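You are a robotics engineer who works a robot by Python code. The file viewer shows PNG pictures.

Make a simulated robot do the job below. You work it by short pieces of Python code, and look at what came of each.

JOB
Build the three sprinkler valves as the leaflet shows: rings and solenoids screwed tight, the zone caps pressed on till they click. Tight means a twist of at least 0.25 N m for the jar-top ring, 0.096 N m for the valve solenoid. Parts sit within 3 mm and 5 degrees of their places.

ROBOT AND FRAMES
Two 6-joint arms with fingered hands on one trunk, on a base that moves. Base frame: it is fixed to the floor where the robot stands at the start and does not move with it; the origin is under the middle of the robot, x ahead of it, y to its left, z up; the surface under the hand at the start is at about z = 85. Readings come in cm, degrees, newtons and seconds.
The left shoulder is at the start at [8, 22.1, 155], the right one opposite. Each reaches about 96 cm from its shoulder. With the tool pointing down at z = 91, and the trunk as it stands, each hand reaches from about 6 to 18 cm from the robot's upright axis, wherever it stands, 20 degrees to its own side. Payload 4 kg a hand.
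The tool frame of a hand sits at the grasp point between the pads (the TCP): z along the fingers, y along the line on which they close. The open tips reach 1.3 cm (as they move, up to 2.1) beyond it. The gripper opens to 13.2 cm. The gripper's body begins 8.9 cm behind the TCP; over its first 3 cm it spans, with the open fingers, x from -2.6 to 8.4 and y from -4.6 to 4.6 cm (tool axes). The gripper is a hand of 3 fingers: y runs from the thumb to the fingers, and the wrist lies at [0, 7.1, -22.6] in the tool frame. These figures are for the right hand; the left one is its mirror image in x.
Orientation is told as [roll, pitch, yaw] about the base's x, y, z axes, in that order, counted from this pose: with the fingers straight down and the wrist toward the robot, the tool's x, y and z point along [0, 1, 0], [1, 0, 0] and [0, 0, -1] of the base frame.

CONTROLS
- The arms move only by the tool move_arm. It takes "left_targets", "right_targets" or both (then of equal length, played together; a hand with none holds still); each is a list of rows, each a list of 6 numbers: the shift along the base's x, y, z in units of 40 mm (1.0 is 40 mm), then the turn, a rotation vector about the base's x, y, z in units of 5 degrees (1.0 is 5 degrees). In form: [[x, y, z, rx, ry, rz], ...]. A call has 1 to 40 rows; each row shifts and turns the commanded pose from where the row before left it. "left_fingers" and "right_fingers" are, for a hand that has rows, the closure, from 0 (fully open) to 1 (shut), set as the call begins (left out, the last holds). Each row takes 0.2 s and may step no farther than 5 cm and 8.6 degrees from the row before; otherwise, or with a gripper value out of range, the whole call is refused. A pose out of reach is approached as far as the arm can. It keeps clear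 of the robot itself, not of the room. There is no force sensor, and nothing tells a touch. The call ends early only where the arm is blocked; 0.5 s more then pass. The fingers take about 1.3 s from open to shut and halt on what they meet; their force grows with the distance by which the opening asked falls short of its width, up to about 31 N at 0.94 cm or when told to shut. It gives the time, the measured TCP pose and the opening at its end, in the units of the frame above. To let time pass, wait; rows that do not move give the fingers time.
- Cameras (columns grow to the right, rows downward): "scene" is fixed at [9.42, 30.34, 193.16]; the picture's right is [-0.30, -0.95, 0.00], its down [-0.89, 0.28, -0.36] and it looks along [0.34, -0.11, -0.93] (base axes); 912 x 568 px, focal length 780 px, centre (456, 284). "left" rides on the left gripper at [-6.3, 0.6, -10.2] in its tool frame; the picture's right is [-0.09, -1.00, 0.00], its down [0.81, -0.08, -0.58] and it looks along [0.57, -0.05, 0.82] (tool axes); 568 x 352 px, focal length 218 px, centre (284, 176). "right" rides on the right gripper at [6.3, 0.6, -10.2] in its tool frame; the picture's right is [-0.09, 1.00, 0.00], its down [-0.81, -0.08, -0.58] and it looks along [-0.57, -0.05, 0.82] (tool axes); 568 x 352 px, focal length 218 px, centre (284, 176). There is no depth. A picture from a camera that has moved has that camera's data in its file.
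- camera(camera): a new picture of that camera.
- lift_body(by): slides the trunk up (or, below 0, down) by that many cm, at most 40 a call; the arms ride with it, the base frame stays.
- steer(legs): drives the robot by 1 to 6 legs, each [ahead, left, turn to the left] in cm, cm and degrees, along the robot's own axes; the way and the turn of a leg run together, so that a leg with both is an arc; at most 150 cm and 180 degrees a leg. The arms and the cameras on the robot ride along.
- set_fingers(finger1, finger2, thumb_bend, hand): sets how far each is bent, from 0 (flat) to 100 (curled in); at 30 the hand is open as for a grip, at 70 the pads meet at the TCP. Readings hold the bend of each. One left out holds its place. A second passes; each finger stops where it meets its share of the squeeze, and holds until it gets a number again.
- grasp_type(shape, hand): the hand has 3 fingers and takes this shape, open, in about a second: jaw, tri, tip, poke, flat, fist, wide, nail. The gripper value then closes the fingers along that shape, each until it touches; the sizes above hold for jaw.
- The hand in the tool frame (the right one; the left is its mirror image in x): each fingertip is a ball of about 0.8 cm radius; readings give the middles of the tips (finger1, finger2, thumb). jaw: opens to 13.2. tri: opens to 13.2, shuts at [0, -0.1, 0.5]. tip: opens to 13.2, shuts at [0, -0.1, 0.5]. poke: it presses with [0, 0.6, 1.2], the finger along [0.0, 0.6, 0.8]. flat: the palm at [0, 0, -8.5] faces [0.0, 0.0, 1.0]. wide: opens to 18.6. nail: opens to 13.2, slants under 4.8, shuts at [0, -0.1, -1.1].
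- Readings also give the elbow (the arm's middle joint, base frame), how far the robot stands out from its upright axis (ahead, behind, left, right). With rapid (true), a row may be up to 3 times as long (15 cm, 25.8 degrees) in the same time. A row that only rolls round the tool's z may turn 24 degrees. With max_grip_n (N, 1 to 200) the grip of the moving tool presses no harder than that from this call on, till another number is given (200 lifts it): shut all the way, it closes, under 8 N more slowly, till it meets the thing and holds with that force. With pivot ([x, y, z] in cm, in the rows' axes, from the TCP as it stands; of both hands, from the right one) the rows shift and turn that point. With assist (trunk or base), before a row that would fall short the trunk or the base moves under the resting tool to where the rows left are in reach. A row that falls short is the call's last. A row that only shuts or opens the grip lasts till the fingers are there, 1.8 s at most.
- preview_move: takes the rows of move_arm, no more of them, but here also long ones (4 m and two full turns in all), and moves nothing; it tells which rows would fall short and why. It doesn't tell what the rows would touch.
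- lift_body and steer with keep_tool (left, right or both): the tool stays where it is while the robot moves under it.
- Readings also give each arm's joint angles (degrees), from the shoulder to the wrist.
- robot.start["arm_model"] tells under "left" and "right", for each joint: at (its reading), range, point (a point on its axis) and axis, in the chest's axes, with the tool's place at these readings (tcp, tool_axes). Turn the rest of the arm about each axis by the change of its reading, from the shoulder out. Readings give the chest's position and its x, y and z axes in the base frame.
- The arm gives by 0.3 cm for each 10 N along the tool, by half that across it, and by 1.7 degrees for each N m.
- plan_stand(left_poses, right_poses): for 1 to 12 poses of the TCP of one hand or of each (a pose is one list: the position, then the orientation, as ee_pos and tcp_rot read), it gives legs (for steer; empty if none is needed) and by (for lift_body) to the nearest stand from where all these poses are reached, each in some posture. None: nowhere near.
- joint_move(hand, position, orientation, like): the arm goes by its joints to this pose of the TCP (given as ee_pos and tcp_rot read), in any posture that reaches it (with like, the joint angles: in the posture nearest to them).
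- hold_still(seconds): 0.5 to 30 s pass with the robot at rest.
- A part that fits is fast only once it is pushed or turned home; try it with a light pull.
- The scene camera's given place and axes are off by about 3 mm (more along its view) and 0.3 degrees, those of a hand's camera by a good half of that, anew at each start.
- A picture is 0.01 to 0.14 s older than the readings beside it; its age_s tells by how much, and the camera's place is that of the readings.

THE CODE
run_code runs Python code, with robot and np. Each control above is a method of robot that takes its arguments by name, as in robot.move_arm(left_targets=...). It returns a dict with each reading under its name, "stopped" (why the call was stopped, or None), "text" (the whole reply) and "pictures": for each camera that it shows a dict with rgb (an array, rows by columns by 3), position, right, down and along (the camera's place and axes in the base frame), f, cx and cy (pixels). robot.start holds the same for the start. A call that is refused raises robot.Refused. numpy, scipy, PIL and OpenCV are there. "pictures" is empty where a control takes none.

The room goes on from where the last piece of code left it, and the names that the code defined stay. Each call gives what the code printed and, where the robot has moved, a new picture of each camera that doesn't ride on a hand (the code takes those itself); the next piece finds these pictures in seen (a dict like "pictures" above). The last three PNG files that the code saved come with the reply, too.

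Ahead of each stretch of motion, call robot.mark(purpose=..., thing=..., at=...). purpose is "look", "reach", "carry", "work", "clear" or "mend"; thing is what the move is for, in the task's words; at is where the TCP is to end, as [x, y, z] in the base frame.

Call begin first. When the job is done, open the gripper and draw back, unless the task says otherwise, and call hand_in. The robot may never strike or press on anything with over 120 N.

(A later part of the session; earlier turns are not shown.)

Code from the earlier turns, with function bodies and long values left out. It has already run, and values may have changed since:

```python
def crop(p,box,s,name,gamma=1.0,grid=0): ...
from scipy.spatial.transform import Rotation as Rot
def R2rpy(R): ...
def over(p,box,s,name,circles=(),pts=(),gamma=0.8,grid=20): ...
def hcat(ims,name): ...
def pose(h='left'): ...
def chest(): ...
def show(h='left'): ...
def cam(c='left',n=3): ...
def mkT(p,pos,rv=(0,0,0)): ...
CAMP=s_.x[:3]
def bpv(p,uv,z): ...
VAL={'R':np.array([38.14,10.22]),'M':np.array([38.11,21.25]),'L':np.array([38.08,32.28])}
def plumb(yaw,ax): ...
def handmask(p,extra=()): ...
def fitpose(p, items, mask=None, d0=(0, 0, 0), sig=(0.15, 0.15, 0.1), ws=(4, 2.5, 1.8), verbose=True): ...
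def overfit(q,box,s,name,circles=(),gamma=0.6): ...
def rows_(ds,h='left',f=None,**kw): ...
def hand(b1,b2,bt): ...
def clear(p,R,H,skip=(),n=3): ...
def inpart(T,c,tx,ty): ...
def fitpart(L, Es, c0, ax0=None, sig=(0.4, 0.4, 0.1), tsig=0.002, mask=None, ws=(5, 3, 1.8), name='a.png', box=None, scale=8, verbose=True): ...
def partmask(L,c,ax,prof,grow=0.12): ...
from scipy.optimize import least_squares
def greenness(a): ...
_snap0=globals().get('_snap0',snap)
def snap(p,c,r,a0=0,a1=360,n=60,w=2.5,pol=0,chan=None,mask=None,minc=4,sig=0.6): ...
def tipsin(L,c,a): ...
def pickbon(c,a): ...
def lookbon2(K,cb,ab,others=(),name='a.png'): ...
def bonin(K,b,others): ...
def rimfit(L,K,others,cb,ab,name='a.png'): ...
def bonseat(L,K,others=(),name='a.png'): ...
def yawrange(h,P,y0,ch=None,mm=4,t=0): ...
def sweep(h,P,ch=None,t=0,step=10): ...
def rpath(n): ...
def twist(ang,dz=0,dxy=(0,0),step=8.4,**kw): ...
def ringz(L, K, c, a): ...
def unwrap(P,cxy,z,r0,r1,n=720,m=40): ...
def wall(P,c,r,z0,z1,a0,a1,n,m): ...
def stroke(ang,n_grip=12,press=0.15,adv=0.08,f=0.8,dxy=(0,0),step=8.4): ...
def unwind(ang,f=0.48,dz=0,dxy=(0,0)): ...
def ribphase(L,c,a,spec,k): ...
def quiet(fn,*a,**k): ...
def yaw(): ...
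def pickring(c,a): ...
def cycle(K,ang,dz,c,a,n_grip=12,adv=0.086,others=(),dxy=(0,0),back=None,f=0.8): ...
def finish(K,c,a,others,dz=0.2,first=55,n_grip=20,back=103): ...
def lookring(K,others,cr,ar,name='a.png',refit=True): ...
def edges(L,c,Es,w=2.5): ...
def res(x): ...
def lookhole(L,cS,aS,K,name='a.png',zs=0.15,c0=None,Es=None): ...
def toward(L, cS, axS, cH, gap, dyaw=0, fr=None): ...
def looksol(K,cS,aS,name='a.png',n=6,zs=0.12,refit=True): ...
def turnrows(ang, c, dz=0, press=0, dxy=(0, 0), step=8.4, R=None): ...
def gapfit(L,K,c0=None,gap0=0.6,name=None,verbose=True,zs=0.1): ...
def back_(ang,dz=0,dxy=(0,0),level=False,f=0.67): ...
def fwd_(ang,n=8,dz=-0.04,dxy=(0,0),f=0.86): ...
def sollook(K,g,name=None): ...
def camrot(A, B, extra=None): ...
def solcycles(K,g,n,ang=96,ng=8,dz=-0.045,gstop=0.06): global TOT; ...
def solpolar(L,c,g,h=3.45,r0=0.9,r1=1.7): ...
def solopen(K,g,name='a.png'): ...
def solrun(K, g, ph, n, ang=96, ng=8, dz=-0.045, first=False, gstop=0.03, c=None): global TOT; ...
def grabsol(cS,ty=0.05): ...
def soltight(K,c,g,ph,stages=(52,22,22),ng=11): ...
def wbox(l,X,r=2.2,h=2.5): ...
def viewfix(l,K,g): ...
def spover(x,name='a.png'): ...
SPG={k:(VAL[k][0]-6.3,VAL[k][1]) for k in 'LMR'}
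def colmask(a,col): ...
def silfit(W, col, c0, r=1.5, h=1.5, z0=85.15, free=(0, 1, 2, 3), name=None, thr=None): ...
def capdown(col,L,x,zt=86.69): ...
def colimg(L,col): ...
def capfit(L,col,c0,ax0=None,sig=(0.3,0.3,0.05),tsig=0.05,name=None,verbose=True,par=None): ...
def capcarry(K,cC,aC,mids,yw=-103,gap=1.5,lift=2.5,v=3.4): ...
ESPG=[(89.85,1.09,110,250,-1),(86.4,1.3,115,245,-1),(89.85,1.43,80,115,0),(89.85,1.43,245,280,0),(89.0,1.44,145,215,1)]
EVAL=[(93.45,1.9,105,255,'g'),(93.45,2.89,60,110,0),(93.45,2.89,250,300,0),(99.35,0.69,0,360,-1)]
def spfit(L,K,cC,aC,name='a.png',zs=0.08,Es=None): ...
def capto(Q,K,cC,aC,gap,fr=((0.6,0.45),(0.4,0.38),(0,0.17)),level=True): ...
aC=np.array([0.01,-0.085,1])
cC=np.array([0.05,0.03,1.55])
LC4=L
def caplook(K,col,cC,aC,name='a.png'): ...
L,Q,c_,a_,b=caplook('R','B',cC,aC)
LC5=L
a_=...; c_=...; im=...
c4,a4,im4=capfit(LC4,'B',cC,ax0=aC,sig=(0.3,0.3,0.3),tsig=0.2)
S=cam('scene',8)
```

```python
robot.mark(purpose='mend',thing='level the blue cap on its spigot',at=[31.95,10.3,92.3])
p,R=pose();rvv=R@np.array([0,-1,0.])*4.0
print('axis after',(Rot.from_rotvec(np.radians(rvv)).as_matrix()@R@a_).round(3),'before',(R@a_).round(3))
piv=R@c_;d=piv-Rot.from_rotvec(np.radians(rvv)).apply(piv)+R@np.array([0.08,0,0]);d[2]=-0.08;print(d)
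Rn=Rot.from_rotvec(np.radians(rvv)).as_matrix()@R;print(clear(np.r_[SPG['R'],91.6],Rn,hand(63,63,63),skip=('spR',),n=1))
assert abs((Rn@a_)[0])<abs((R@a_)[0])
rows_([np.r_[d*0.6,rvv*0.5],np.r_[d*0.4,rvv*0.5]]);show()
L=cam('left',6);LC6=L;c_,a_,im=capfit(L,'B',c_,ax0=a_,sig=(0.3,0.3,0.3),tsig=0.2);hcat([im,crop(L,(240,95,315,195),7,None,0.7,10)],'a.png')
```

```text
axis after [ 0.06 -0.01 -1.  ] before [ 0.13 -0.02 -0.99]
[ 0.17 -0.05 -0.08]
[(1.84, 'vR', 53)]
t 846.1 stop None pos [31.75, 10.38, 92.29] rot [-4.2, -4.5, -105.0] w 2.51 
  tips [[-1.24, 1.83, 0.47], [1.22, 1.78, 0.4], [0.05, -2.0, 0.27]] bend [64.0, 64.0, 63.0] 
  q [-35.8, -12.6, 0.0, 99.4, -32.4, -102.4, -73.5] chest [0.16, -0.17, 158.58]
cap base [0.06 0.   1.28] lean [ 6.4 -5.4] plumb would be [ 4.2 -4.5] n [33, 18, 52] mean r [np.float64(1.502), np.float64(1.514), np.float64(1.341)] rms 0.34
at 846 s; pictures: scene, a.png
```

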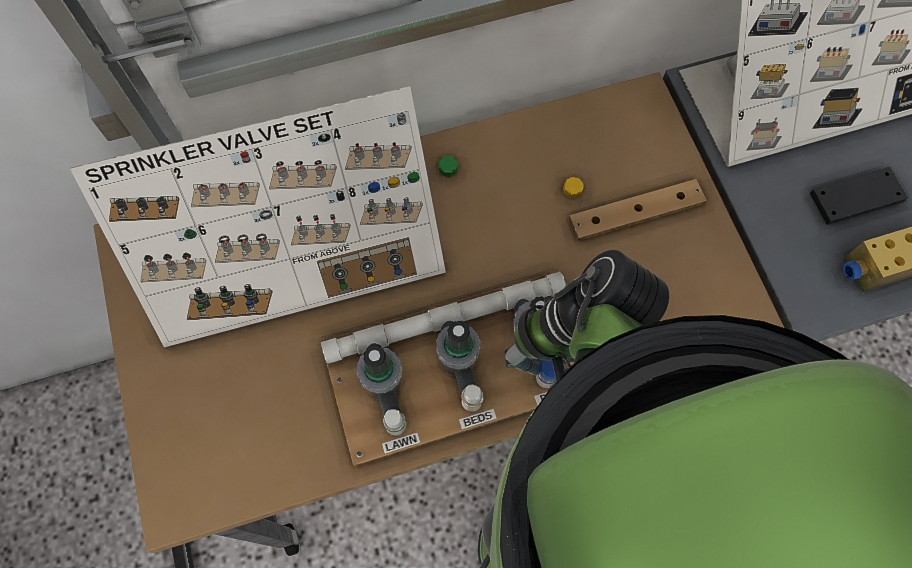

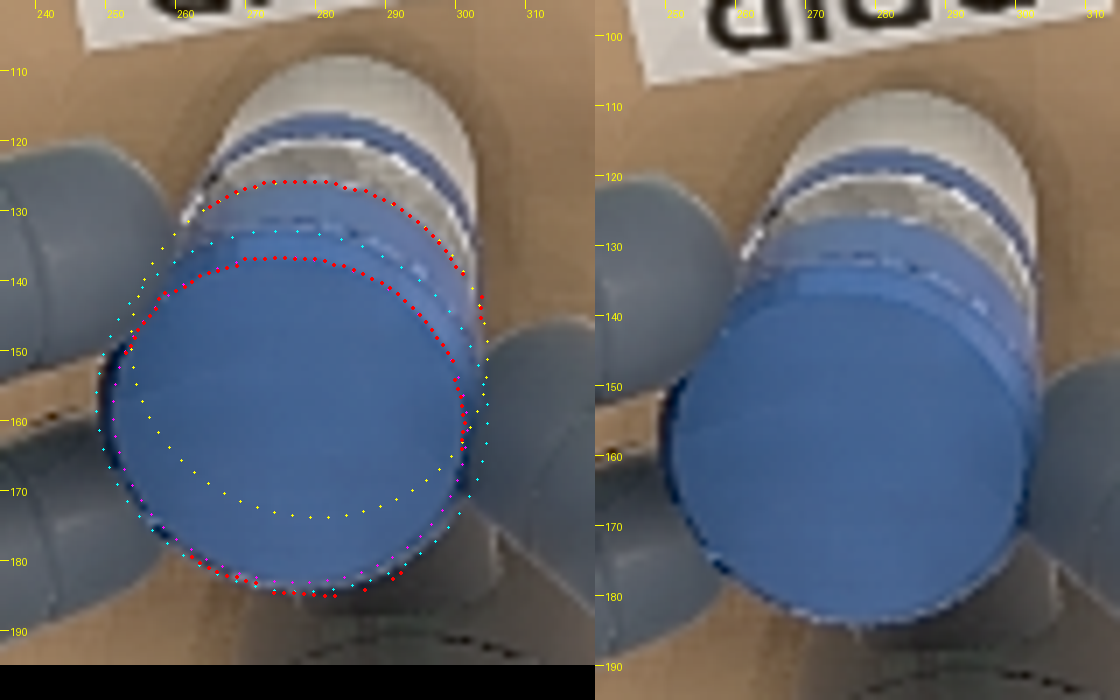

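```python
robot.mark(purpose='work',thing='press the blue cap home',at=[31.9,10.3,91.6])
def capdepth(L,K,col,c0,a0,name='a.png'):
    # one upright axis for spigot and cap: how far the cap's rim is under the spigot's top
    T=mkT(L,CAMP);dn=L['R'].T@np.array([0,0,-1.]);c,a,im=capfit(L,col,c0,ax0=a0,sig=(0.3,0.3,0.3),tsig=0.05,verbose=False)
    x0=np.r_[c[:2]-dn[:2]*0.8,L['tcp'][2]-0.08-91.55,dn[:2]/dn[2],-0.8];x0[5]=x0[2]-c[2];x=x0.copy();hm=handmask(L);chan=lambda a:colmask(a,col)*400;m=hm|partmask(L,c,a,[(0,1.42,1.5)],0.06)
    for w in (4,2.5,1.5):
        q=inpart(T,x[:3],x[3],x[4]);az=np.degrees(np.arctan2(-q['position'][1],-q['position'][0]));O=[]
        for z,r,a0_,a1_,pol in [(86.4,1.3,120,240,-1),(89.0,1.44,140,220,1)]:
            O.append((z-91.55,r,0,snap(q,np.r_[0,0,z-91.55],r,az+a0_,az+a1_,n=24,w=w,pol=pol,mask=m)))
        for z,r,a0_,a1_,cc in [(0,1.5,130,230,1),(1.3,1.5,-55,55,1),(1.42,1.345,110,250,0)]:
            O.append((z,r,1,_snap0(q,np.r_[0,0,z+x[5]],r,az+a0_,az+a1_,24,w if cc else min(w,2),-1 if cc else 0,chan if cc else None,hm if cc else None,3 if cc else 1.5,0.6)))
        def res(x):
            q=inpart(T,x[:3],x[3],x[4]);o=[(x[:3]-x0[:3])/[0.3,0.3,0.15],(x[3:5]-x0[3:5])/0.006]
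            for z,r,s,uv in O:
                if len(uv):X=bpv(q,uv,z+s*x[5]);o.append((np.hypot(X[:,0],X[:,1])-r)*218/np.linalg.norm(X-q['position'],axis=1)/0.8)
            return np.concatenate(o)
        s_=least_squares(res,x,loss='soft_l1',f_scale=0.6);x=s_.x
    print('rim depth',round(-x[5],2),'spigot top in tool',x[:3].round(2),'| cap in hand',c.round(2),'off plumb',(np.degrees(a[:2]-dn[:2])).round(1),'tcp z',L['tcp'][2],'rms',(np.sqrt(np.mean(s_.fun[5:]**2))*0.8).round(2))
    q=inpart(T,x[:3],x[3],x[4]);box=(235,95,320,200);im2=over(q,box,7,None,[((0,0,z+s*x[5]),r) for z,r,s,uv in O],gamma=0.7,grid=10)
    if name:hcat([im2,crop(L,box,7,None,0.7,10)],name)
    return c,a,-x[5]
capdepth(LC6,'R','B',c_,a_)
rows_([(0,0,-0.15),(0,0,-0.2),(0,0,-0.15)],f=0.9,max_grip_n=20);show()
L=cam('left',6);LC7=L;c_,a_,dp=capdepth(L,'R','B',c_,a_)
```

```text
rim depth 0.48 spigot top in tool [-0.06  0.06  0.68] | cap in hand [0.06 0.   1.27] off plumb [ 2.1 -0.9] tcp z 92.29 rms 0.54
t 847.2 stop None pos [31.65, 10.29, 91.82] rot [-4.4, -4.5, -104.9] w 2.49 
  tips [[-1.21, 1.84, 0.38], [1.22, 1.78, 0.4], [-0.02, -1.88, 0.28]] bend [64.0, 65.0, 63.0] 
  q [-35.7, -12.4, 0.0, 98.5, -32.3, -101.8, -73.2] chest [0.2, 0.01, 158.47]
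rim depth 0.79 spigot top in tool [-0.07  0.09  0.34] | cap in hand [0.03 0.01 1.21] off plumb [-0.5 -1.1] tcp z 91.82 rms 0.36
at 847 s; pictures: scene, a.png
```

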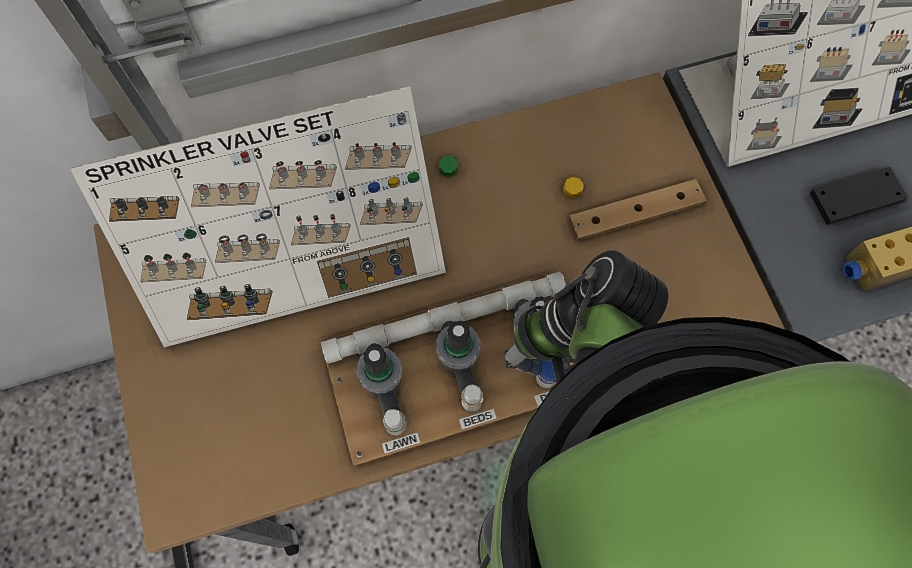

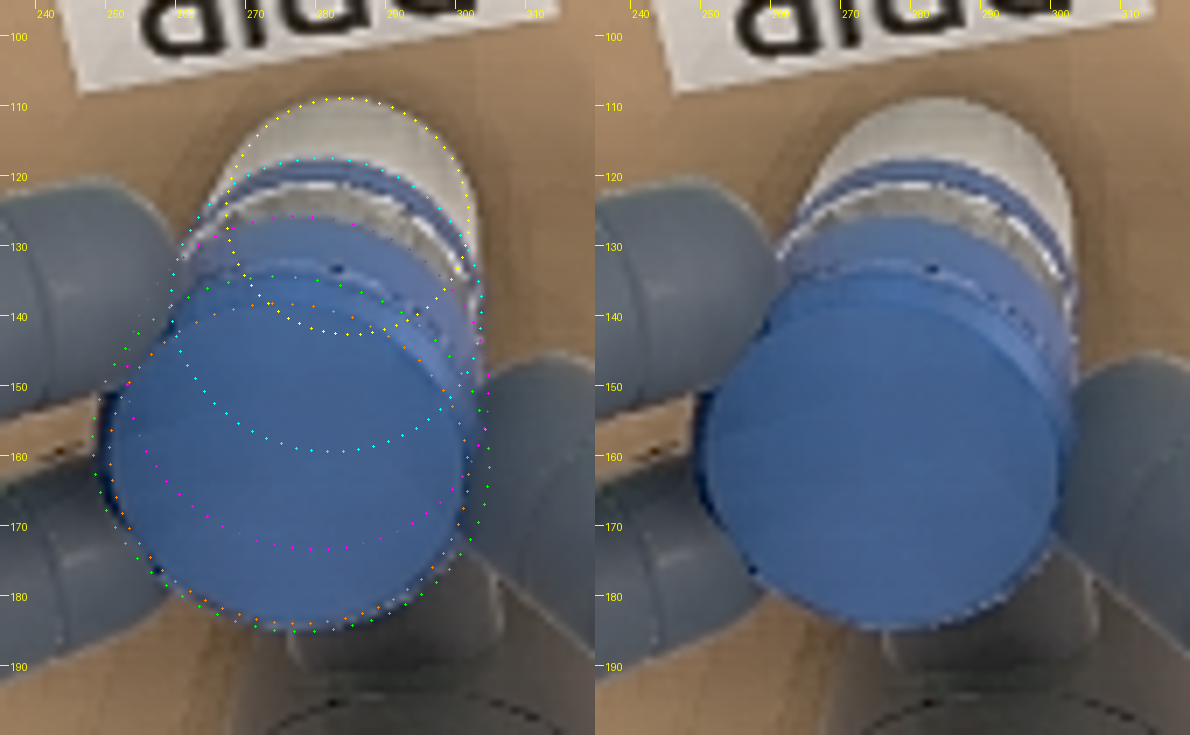

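```python
rows_([(0,0,-0.15),(0,0,-0.2),(0,0,-0.15)]);show()
L=cam('left',6);LC8=L;c_,a_,dp=capdepth(L,'R','B',c_,a_)
```

```text
t 848.1 stop None pos [31.75, 10.36, 91.69] rot [-4.3, -4.4, -105.0] w 2.51 
  tips [[-1.21, 1.84, 0.38], [1.22, 1.78, 0.4], [-0.02, -1.88, 0.28]] bend [64.0, 65.0, 63.0] 
  q [-35.7, -12.3, 0.0, 98.0, -32.3, -101.4, -73.0] chest [0.18, 0.03, 158.47]
rim depth 0.79 spigot top in tool [-0.07  0.1   0.25] | cap in hand [0.02 0.01 1.08] off plumb [-0.2 -1.4] tcp z 91.69 rms 0.35
at 848 s; pictures: scene, a.png
```

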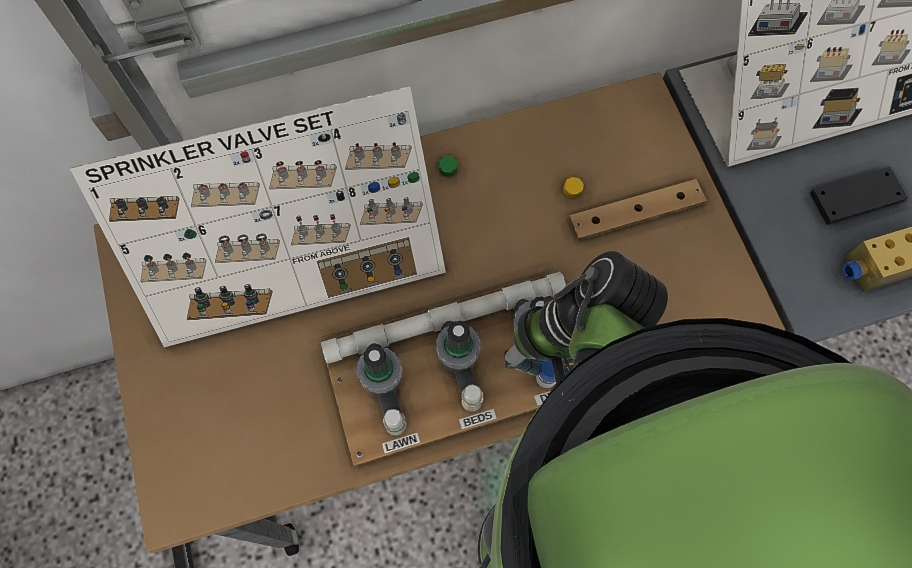

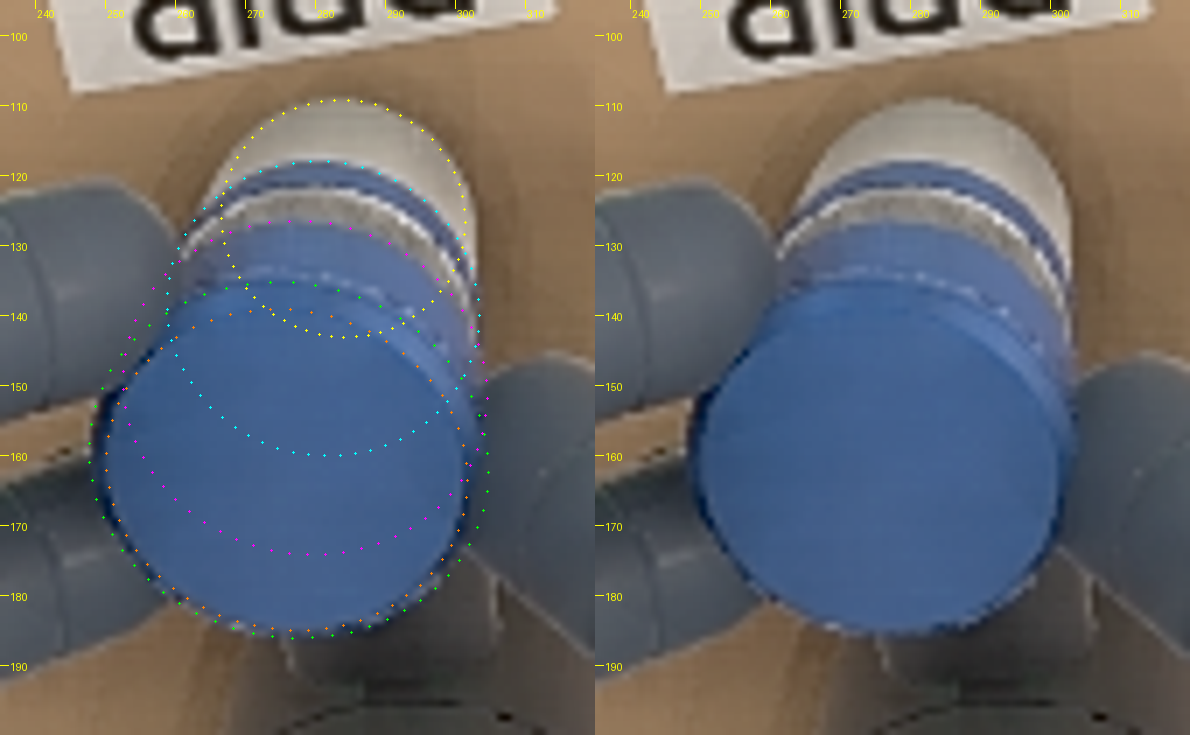

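```python
rows_([(0,0,-0.1),(0,0,-0.2),(0,0,-0.15)],f=0.95,max_grip_n=28);show()
L=cam('left',6);LC9=L;c_,a_,dp=capdepth(L,'R','B',c_,a_)
```

```text
t 849.2 stop None pos [31.82, 10.47, 91.71] rot [-4.2, -4.4, -105.0] w 2.56 
  tips [[-1.21, 1.84, 0.38], [1.18, 1.73, 0.39], [0.04, -1.69, 0.19]] bend [64.0, 65.0, 63.0] 
  q [-35.6, -12.3, 0.0, 97.7, -32.3, -101.1, -72.8] chest [0.02, -0.06, 158.44]
rim depth 0.79 spigot top in tool [-0.1   0.14  0.06] | cap in hand [-0.01  0.05  0.9 ] off plumb [ 0.1 -1.5] tcp z 91.71 rms 0.4
at 849 s; pictures: scene, a.png
```

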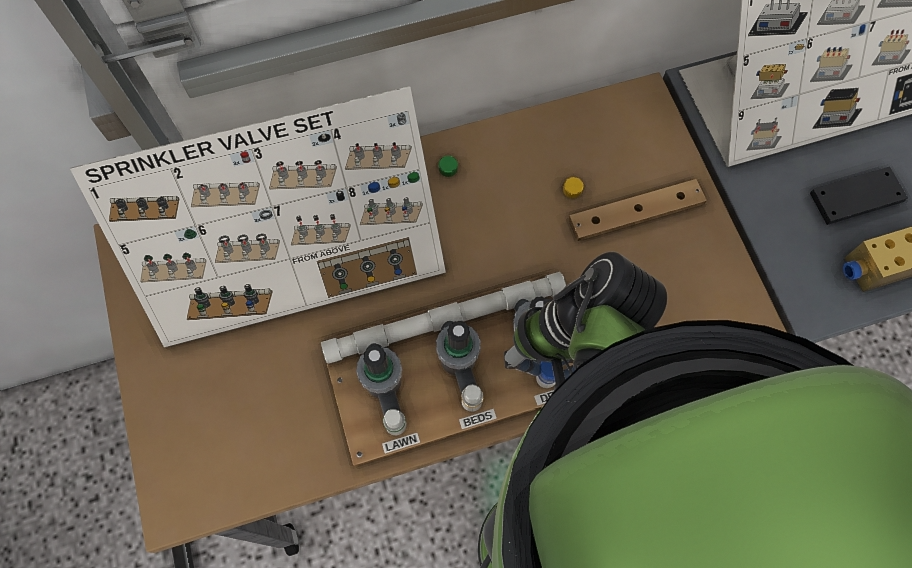

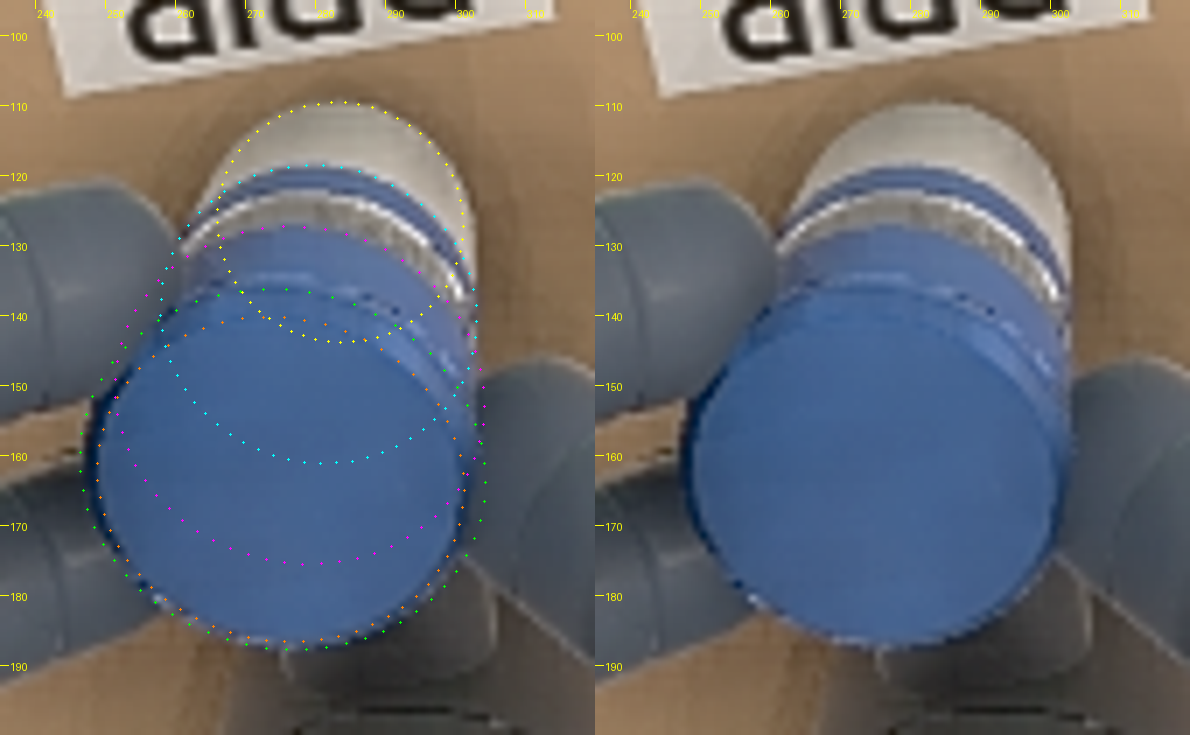

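```python
rows_([(0,0,0.3),(0,0,0.4),(0,0,0.25)]);show()
L=cam('left',6);LC10=L;c_,a_,dp=capdepth(L,'R','B',c_,a_)
```

```text
t 850.2 stop None pos [31.9, 10.31, 91.62] rot [-4.3, -4.6, -105.0] w 2.49 
  tips [[-1.21, 1.84, 0.38], [1.2, 1.79, 0.46], [0.04, -1.69, 0.19]] bend [64.0, 65.0, 63.0] 
  q [-35.7, -12.5, 0.0, 98.3, -32.2, -101.5, -73.0] chest [0.36, -0.01, 158.47]
rim depth 0.78 spigot top in tool [-0.04  0.14  0.29] | cap in hand [0.03 0.07 1.11] off plumb [-0.3 -0.8] tcp z 91.62 rms 0.34
at 850 s; pictures: scene, a.png
```

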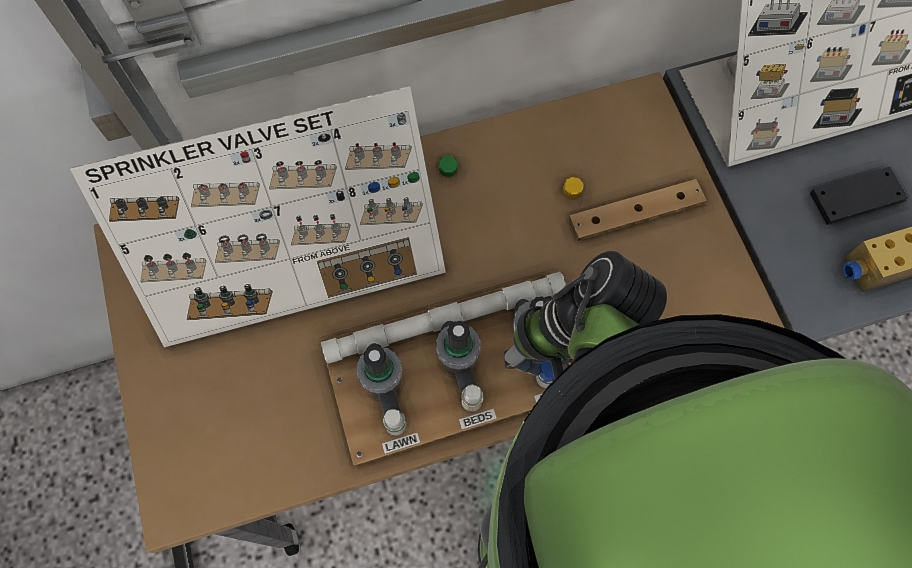

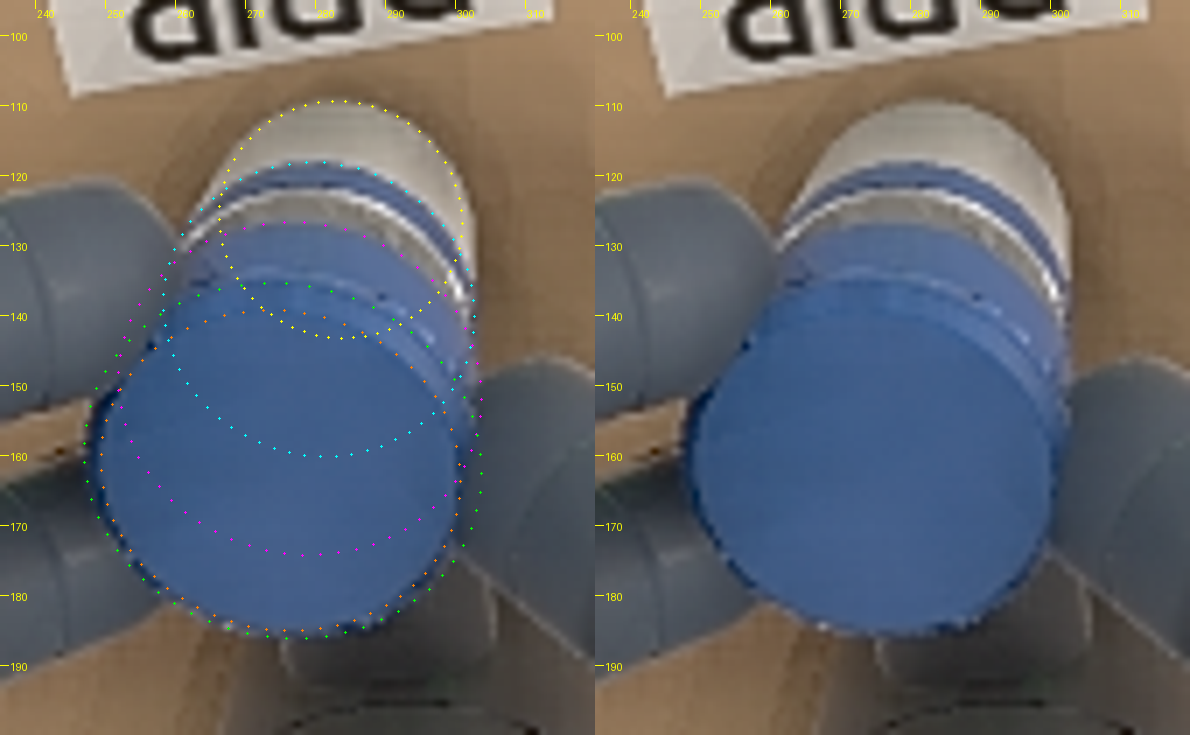

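```python
rows_([(0,0,0.13),(0,0,0.12)]);show()
L=cam('left',6);LC11=L;c_,a_,dp=capdepth(L,'R','B',c_,a_)
```

```text
t 851.0 stop None pos [31.77, 10.42, 92.22] rot [-4.3, -4.5, -105.1] w 2.48 
  tips [[-1.21, 1.84, 0.38], [1.2, 1.79, 0.46], [0.04, -1.69, 0.19]] bend [64.0, 64.0, 63.0] 
  q [-35.7, -12.6, 0.0, 99.0, -32.3, -101.9, -73.3] chest [0.07, -0.03, 158.39]
rim depth 0.5 spigot top in tool [-0.02  0.13  0.55] | cap in hand [0.03 0.06 1.08] off plumb [-0.6 -2. ] tcp z 92.22 rms 0.35
at 851 s; pictures: scene, a.png
```

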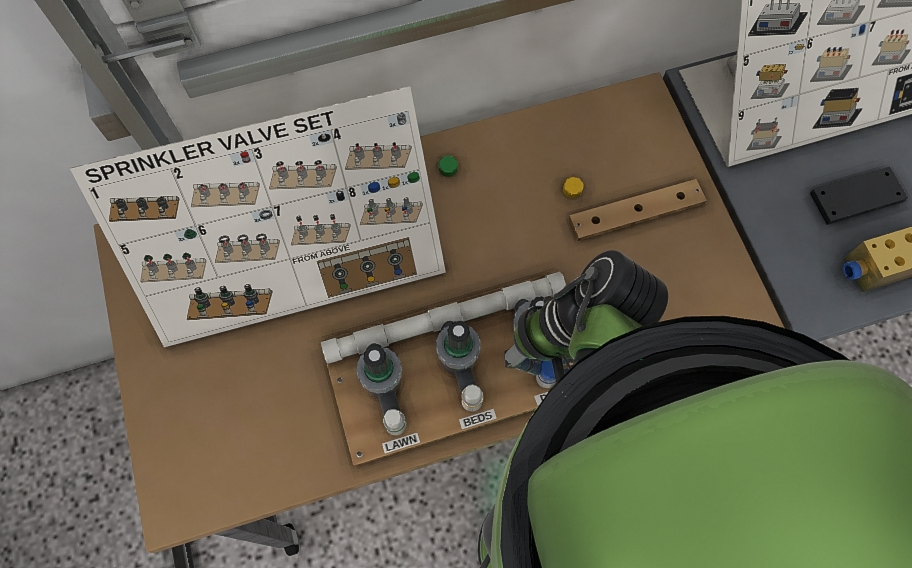

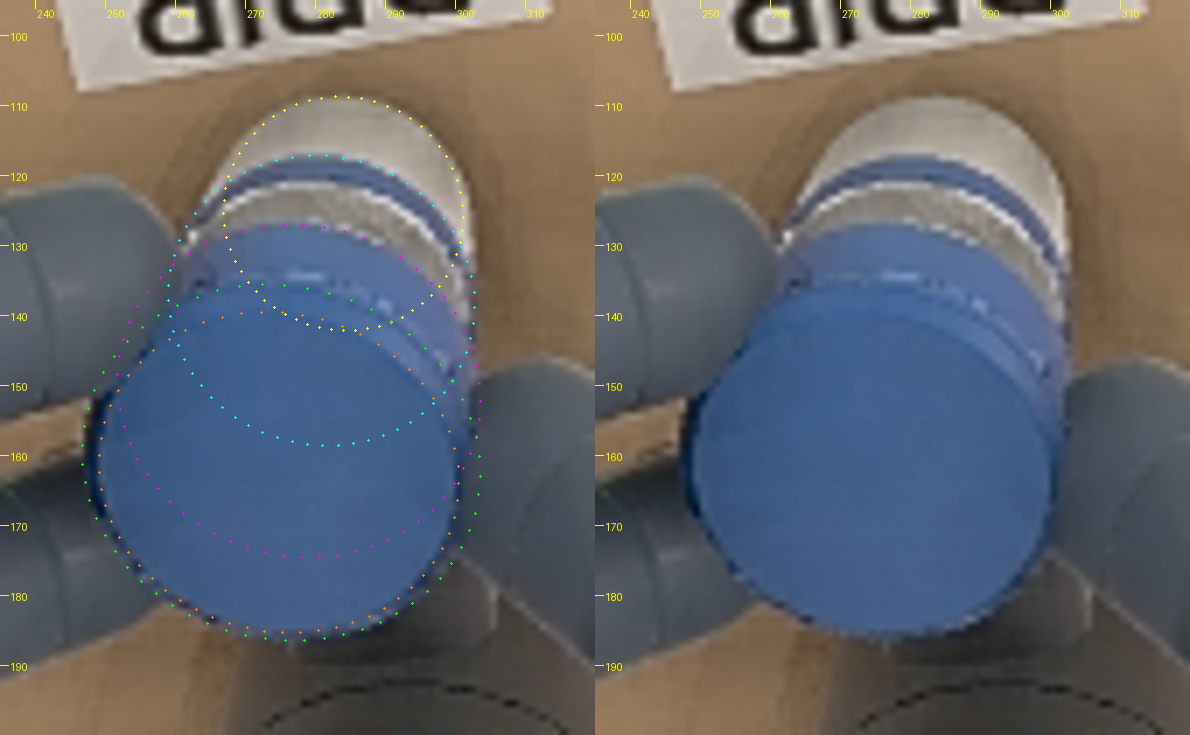

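```python
robot.mark(purpose='mend',thing='lift the blue cap clear and press it on again',at=[31.9,10.35,93.6])
rows_([(0,0,0.4),(0,0,0.7),(0,0,0.4)]);show()
L=cam('left',8);LC12=L;c_,a_,im=capfit(L,'B',c_,ax0=a_,sig=(0.3,0.3,0.3),tsig=0.05)
Q,b=spfit(L,'R',c_,a_)
def spg_tool(L,c,a,name=None,zs=0.1,z0=None):
    Es=[(-1.7,1.09,115,245,-1),(-5.15,1.3,120,240,-1),(-2.55,1.44,140,220,1),(-1.7,1.43,85,115,0),(-1.7,1.43,245,275,0)]
    m=handmask(L)|partmask(L,c,a,[(0,1.42,1.5)],0.06);dn=L['R'].T@np.array([0,0,-1.]);z0=L['tcp'][2]-91.55 if z0 is None else z0
    cs,as_=fitpart(L,Es,c+dn*(z0-c[2]),sig=(0.3,0.3,zs),tsig=0.004,mask=m,ws=(4,2.5,1.5),name=name,verbose=False)
    e=cs-dn*(cs[2]-c[2])-c;print('spigot top',cs.round(2),'gap',round(cs[2]-c[2],2),'axis minus mouth (tool xy)',e[:2].round(3));return cs,e
cs,e=spg_tool(L,c_,a_,'b.png')
print('first try:');c4,a4,_=capfit(LC4,'B',cC,ax0=aC,sig=(0.3,0.3,0.3),tsig=0.05);spg_tool(LC4,c4,a4)
print('on the spigot:');
for l in (LC7,LC10,LC11):
    c5,a5,_=capfit(l,'B',c_,ax0=a_,sig=(0.3,0.3,0.3),tsig=0.05,verbose=False);spg_tool(l,c5,a5)
```

```text
t 852.0 stop None pos [31.69, 10.35, 93.58] rot [-4.4, -4.5, -105.0] w 2.48 
  tips [[-1.21, 1.84, 0.38], [1.2, 1.79, 0.46], [0.04, -1.69, 0.19]] bend [64.0, 64.0, 63.0] 
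  q [-35.7, -12.9, 0.0, 101.7, -32.6, -104.0, -74.7] chest [0.03, -0.03, 158.39]
cap base [0.04 0.07 1.13] lean [ 2.7 -6.1] plumb would be [ 4.4 -4.5] n [33, 24, 46] mean r [np.float64(1.499), np.float64(1.493), np.float64(1.345)] rms 0.34
offset [ 0.13  0.08 -0.17] rot [-0.39 -0.21  0.16] n [17, 21, 4, 2, 11, 15, 6, 6, 38] rms px 0.61
cap base rel. spigot top [-0.06  0.    0.77] tilt x,y [ 1.  -1.6]
spigot top [ 0.21 -0.02  2.03] gap 0.89 axis minus mouth (tool xy) [ 0.1  -0.03]
first try:
cap base [-0.    0.03  1.4 ] lean [ 1.  -4.7] plumb would be [ 0.5 -4.2] n [35, 25, 51] mean r [np.float64(1.5), np.float64(1.504), np.float64(1.345)] rms 0.23
spigot top [0.07 0.02 1.88] gap 0.47 axis minus mouth (tool xy) [0.07 0.02]
on the spigot:
spigot top [-0.13  0.06  0.24] gap -0.96 axis minus mouth (tool xy) [-0.08 -0.02]
spigot top [-0.17  0.15  0.04] gap -1.07 axis minus mouth (tool xy) [-0.12 -0.01]
spigot top [-0.    0.11  0.63] gap -0.44 axis minus mouth (tool xy) [-0.    0.02]
at 852 s; pictures: scene, a.png, b.png
```

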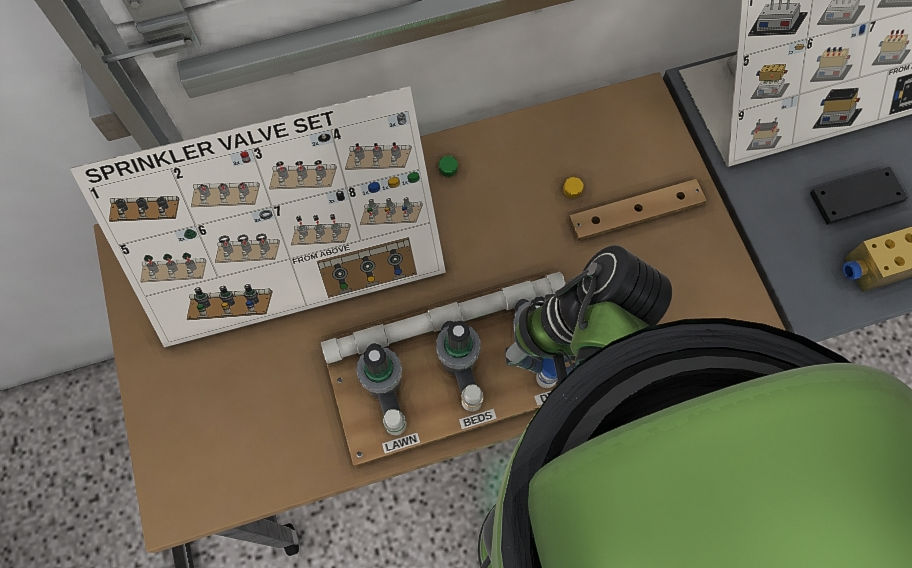

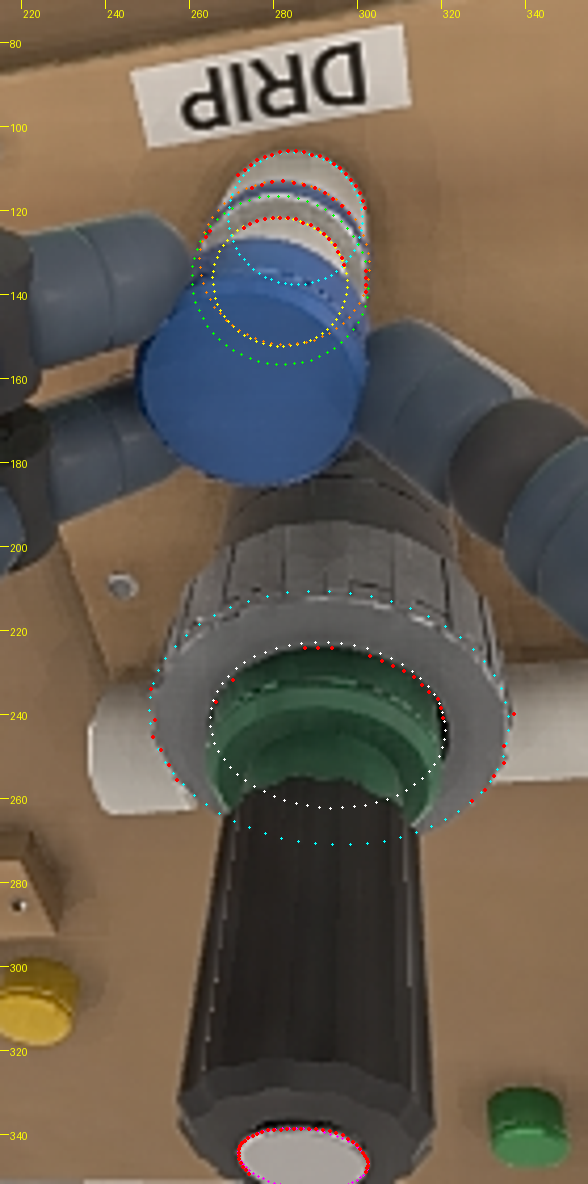

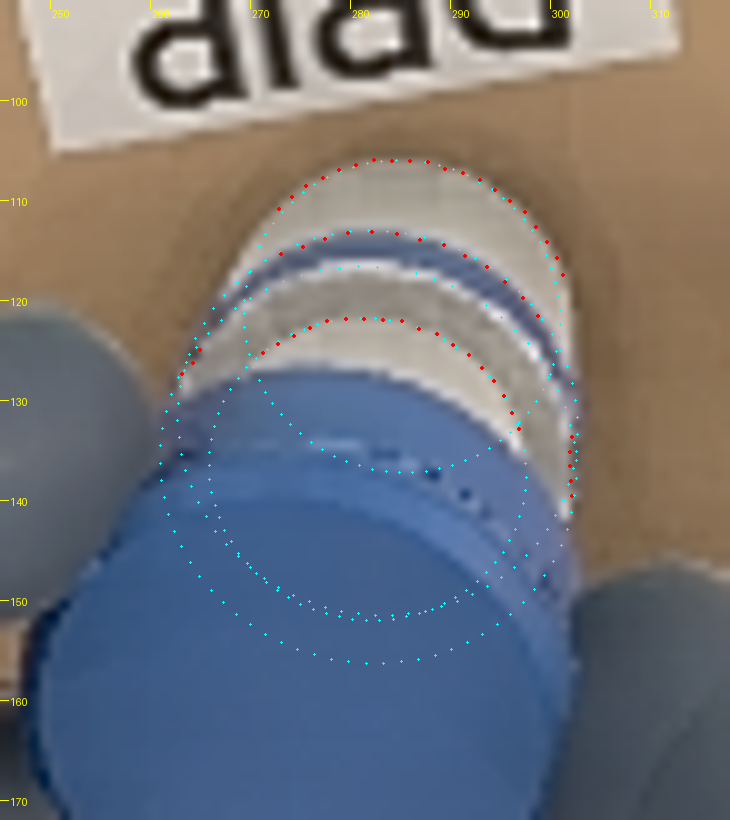

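```python
def capmove(L,c,a,e,dz,bias=(-0.055,0),tb=(-0.3,-0.7),fr=((0.65,0.55),(0.35,0.45)),level=True):
    R=L['R'];ax=a/a[2]-np.r_[np.radians(tb),0];Rn=plumb(R2rpy(R)[2],ax) if level else R;rv=np.degrees(Rot.from_matrix(Rn@R.T).as_rotvec())
    d=R@c-Rn@c+R@np.r_[e[0]-bias[0],e[1]-bias[1],0];d[2]=dz;print('move',d.round(2),rv.round(1))
    return [np.r_[d*[a_,a_,b_],rv*a_] for a_,b_ in fr]
rows_(capmove(L,c_,a_,e,-0.65));show()
L=cam('left',8);LC13=L;c_,a_,im=capfit(L,'B',c_,ax0=a_,sig=(0.3,0.3,0.3),tsig=0.05);cs,e=spg_tool(L,c_,a_,'b.png',z0=92.92-91.55,zs=0.05)
```

```text
move [ 0.13  0.01 -0.65] [-1.3 -1.1  0.3]
t 853.0 stop None pos [31.73, 10.45, 92.85] rot [-3.0, -5.5, -105.1] w 2.48 
  tips [[-1.21, 1.84, 0.38], [1.2, 1.79, 0.46], [0.04, -1.69, 0.19]] bend [64.0, 64.0, 63.0] 
  q [-35.2, -13.6, 0.0, 101.6, -32.0, -101.7, -73.9] chest [0.07, -0.02, 158.38]
cap base [0.03 0.07 1.12] lean [ 2.7 -6.2] plumb would be [ 3.  -5.5] n [33, 24, 51] mean r [np.float64(1.5), np.float64(1.499), np.float64(1.345)] rms 0.28
spigot top [-0.1   0.07  1.37] gap 0.25 axis minus mouth (tool xy) [-0.14  0.03]
at 853 s; pictures: scene, b.png
```

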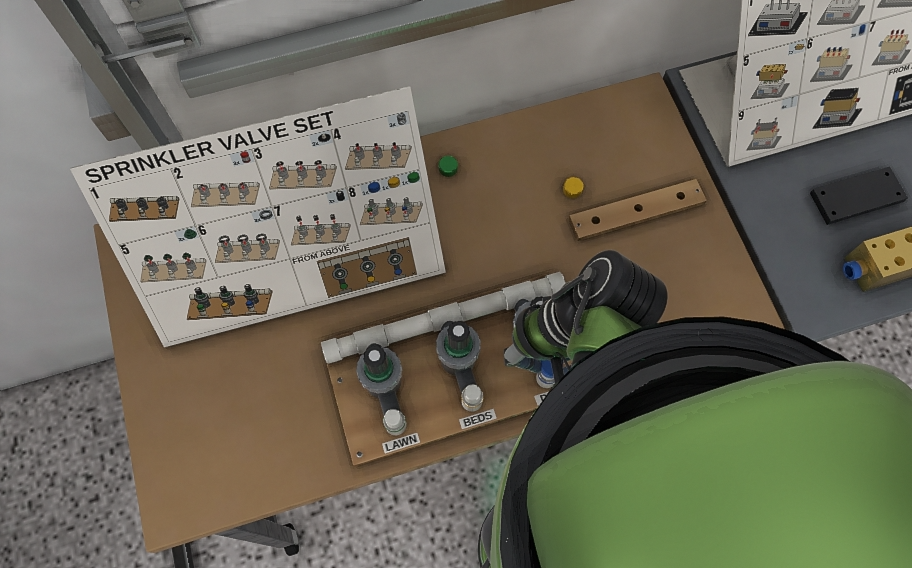

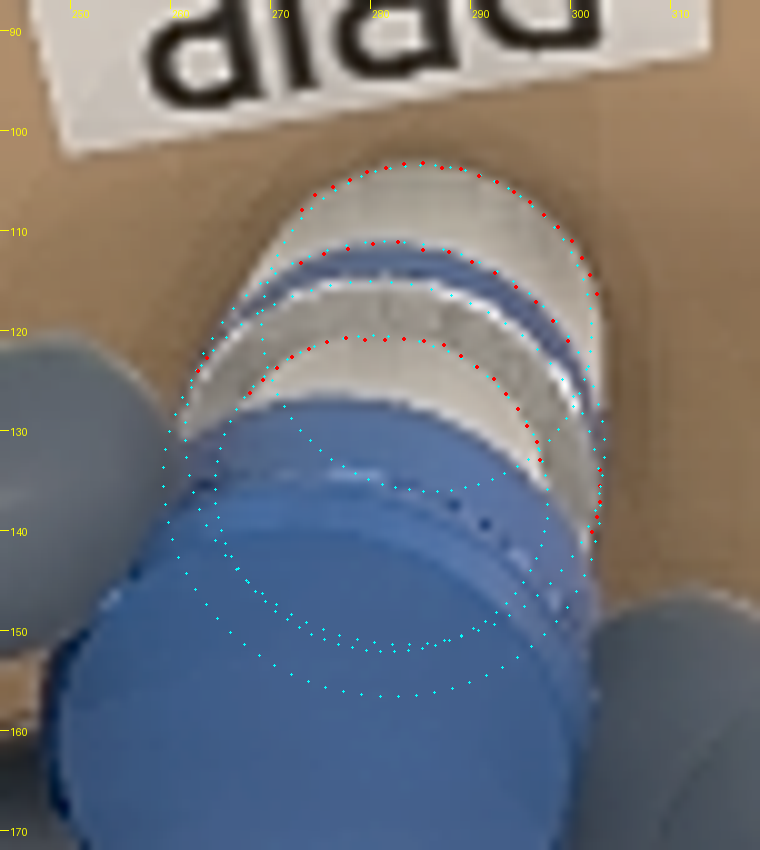

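```python
robot.mark(purpose='work',thing='press the blue cap home',at=[31.85,10.35,91.4])
d=pose()[1]@np.array([-0.08,0.02,0]);ZC=92.92
def pstep(K,col,dzs,dxy=(0,0),name='a.png',**kw):
    global ZC,c_,a_
    rows_([np.r_[np.array(dxy)*(i==0),z] for i,z in enumerate(dzs)],**kw);ZC+=sum(dzs);L=cam('left',6);PH.append((ZC,L));print('cmd',round(ZC,2),'chest',chest()[0],end=' ');c_,a_,dp=capdepth(L,K,col,c_,a_,name);return dp
PH=[]
pstep('R','B',[-0.12,-0.3,-0.18],d[:2])
```

```text
cmd 92.32 chest 0.08 rim depth 0.13 spigot top in tool [-0.01  0.09  0.92] | cap in hand [0.04 0.08 1.12] off plumb [ 0.4 -0.3] tcp z 92.49 rms 0.37
at 854 s; pictures: scene, a.png
```

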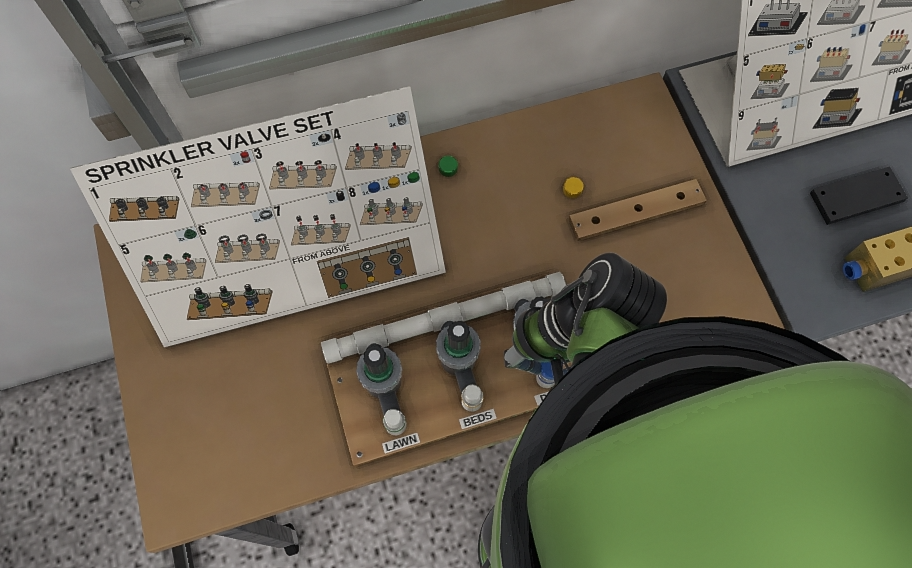

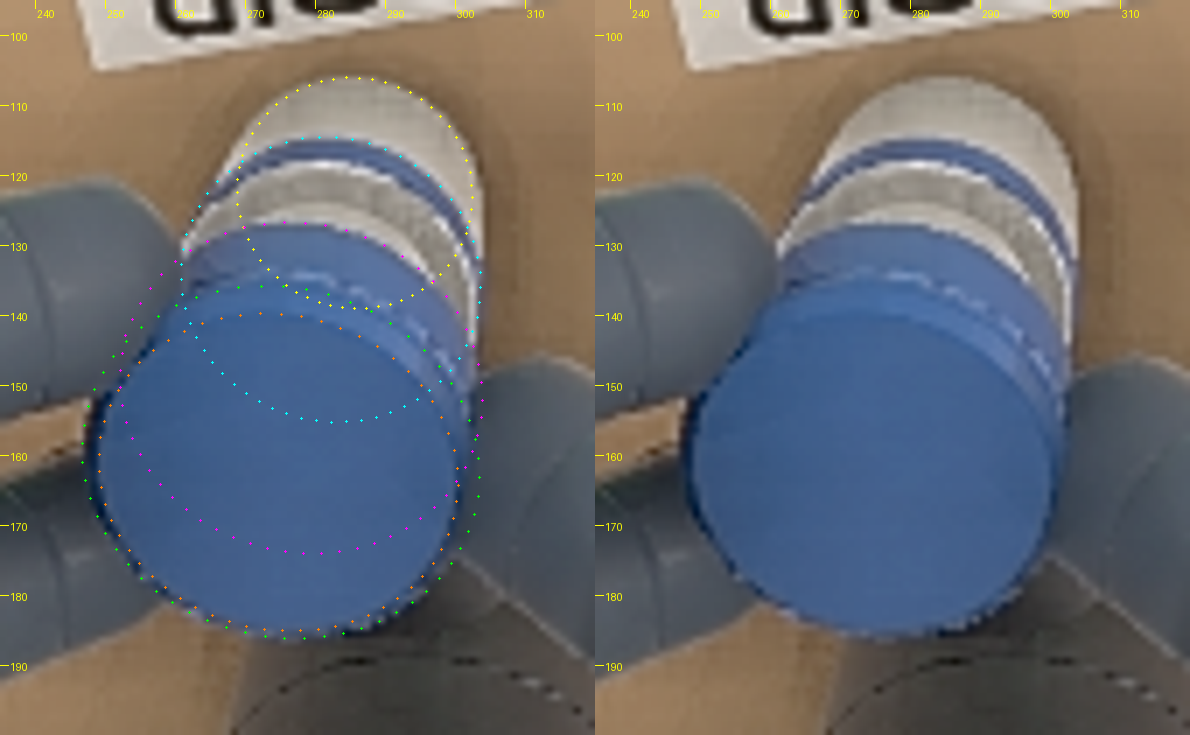

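```python
for dzs in ([-0.2,-0.2],[-0.15,-0.15],[-0.15,-0.15],[-0.15,-0.15],[-0.15,-0.15]):
    dp=pstep('R','B',dzs)
    if c_[2]<0.8:break
```

```text
cmd 91.92 chest 0.08 rim depth 0.57 spigot top in tool [-0.06  0.12  0.44] | cap in hand [0.02 0.09 1.09] off plumb [-0.   0.3] tcp z 92.01 rms 0.39
cmd 91.62 chest 0.04 rim depth 0.55 spigot top in tool [-0.06  0.13  0.46] | cap in hand [0.01 0.09 1.08] off plumb [-0.4 -0. ] tcp z 91.74 rms 0.34
cmd 91.32 chest 0.03 rim depth 0.59 spigot top in tool [-0.05  0.14  0.39] | cap in hand [-0.    0.1   1.04] off plumb [-0.7  0.2] tcp z 91.63 rms 0.3
cmd 91.02 chest -0.02 rim depth 0.79 spigot top in tool [-0.12  0.16  0.05] | cap in hand [-0.06  0.08  0.88] off plumb [-0.3 -0.6] tcp z 91.57 rms 0.36
cmd 90.72 chest -0.02 rim depth 0.8 spigot top in tool [-0.1   0.16  0.03] | cap in hand [-0.04  0.08  0.89] off plumb [-0.5 -0.5] tcp z 91.52 rms 0.36
at 857 s; pictures: scene, a.png
```

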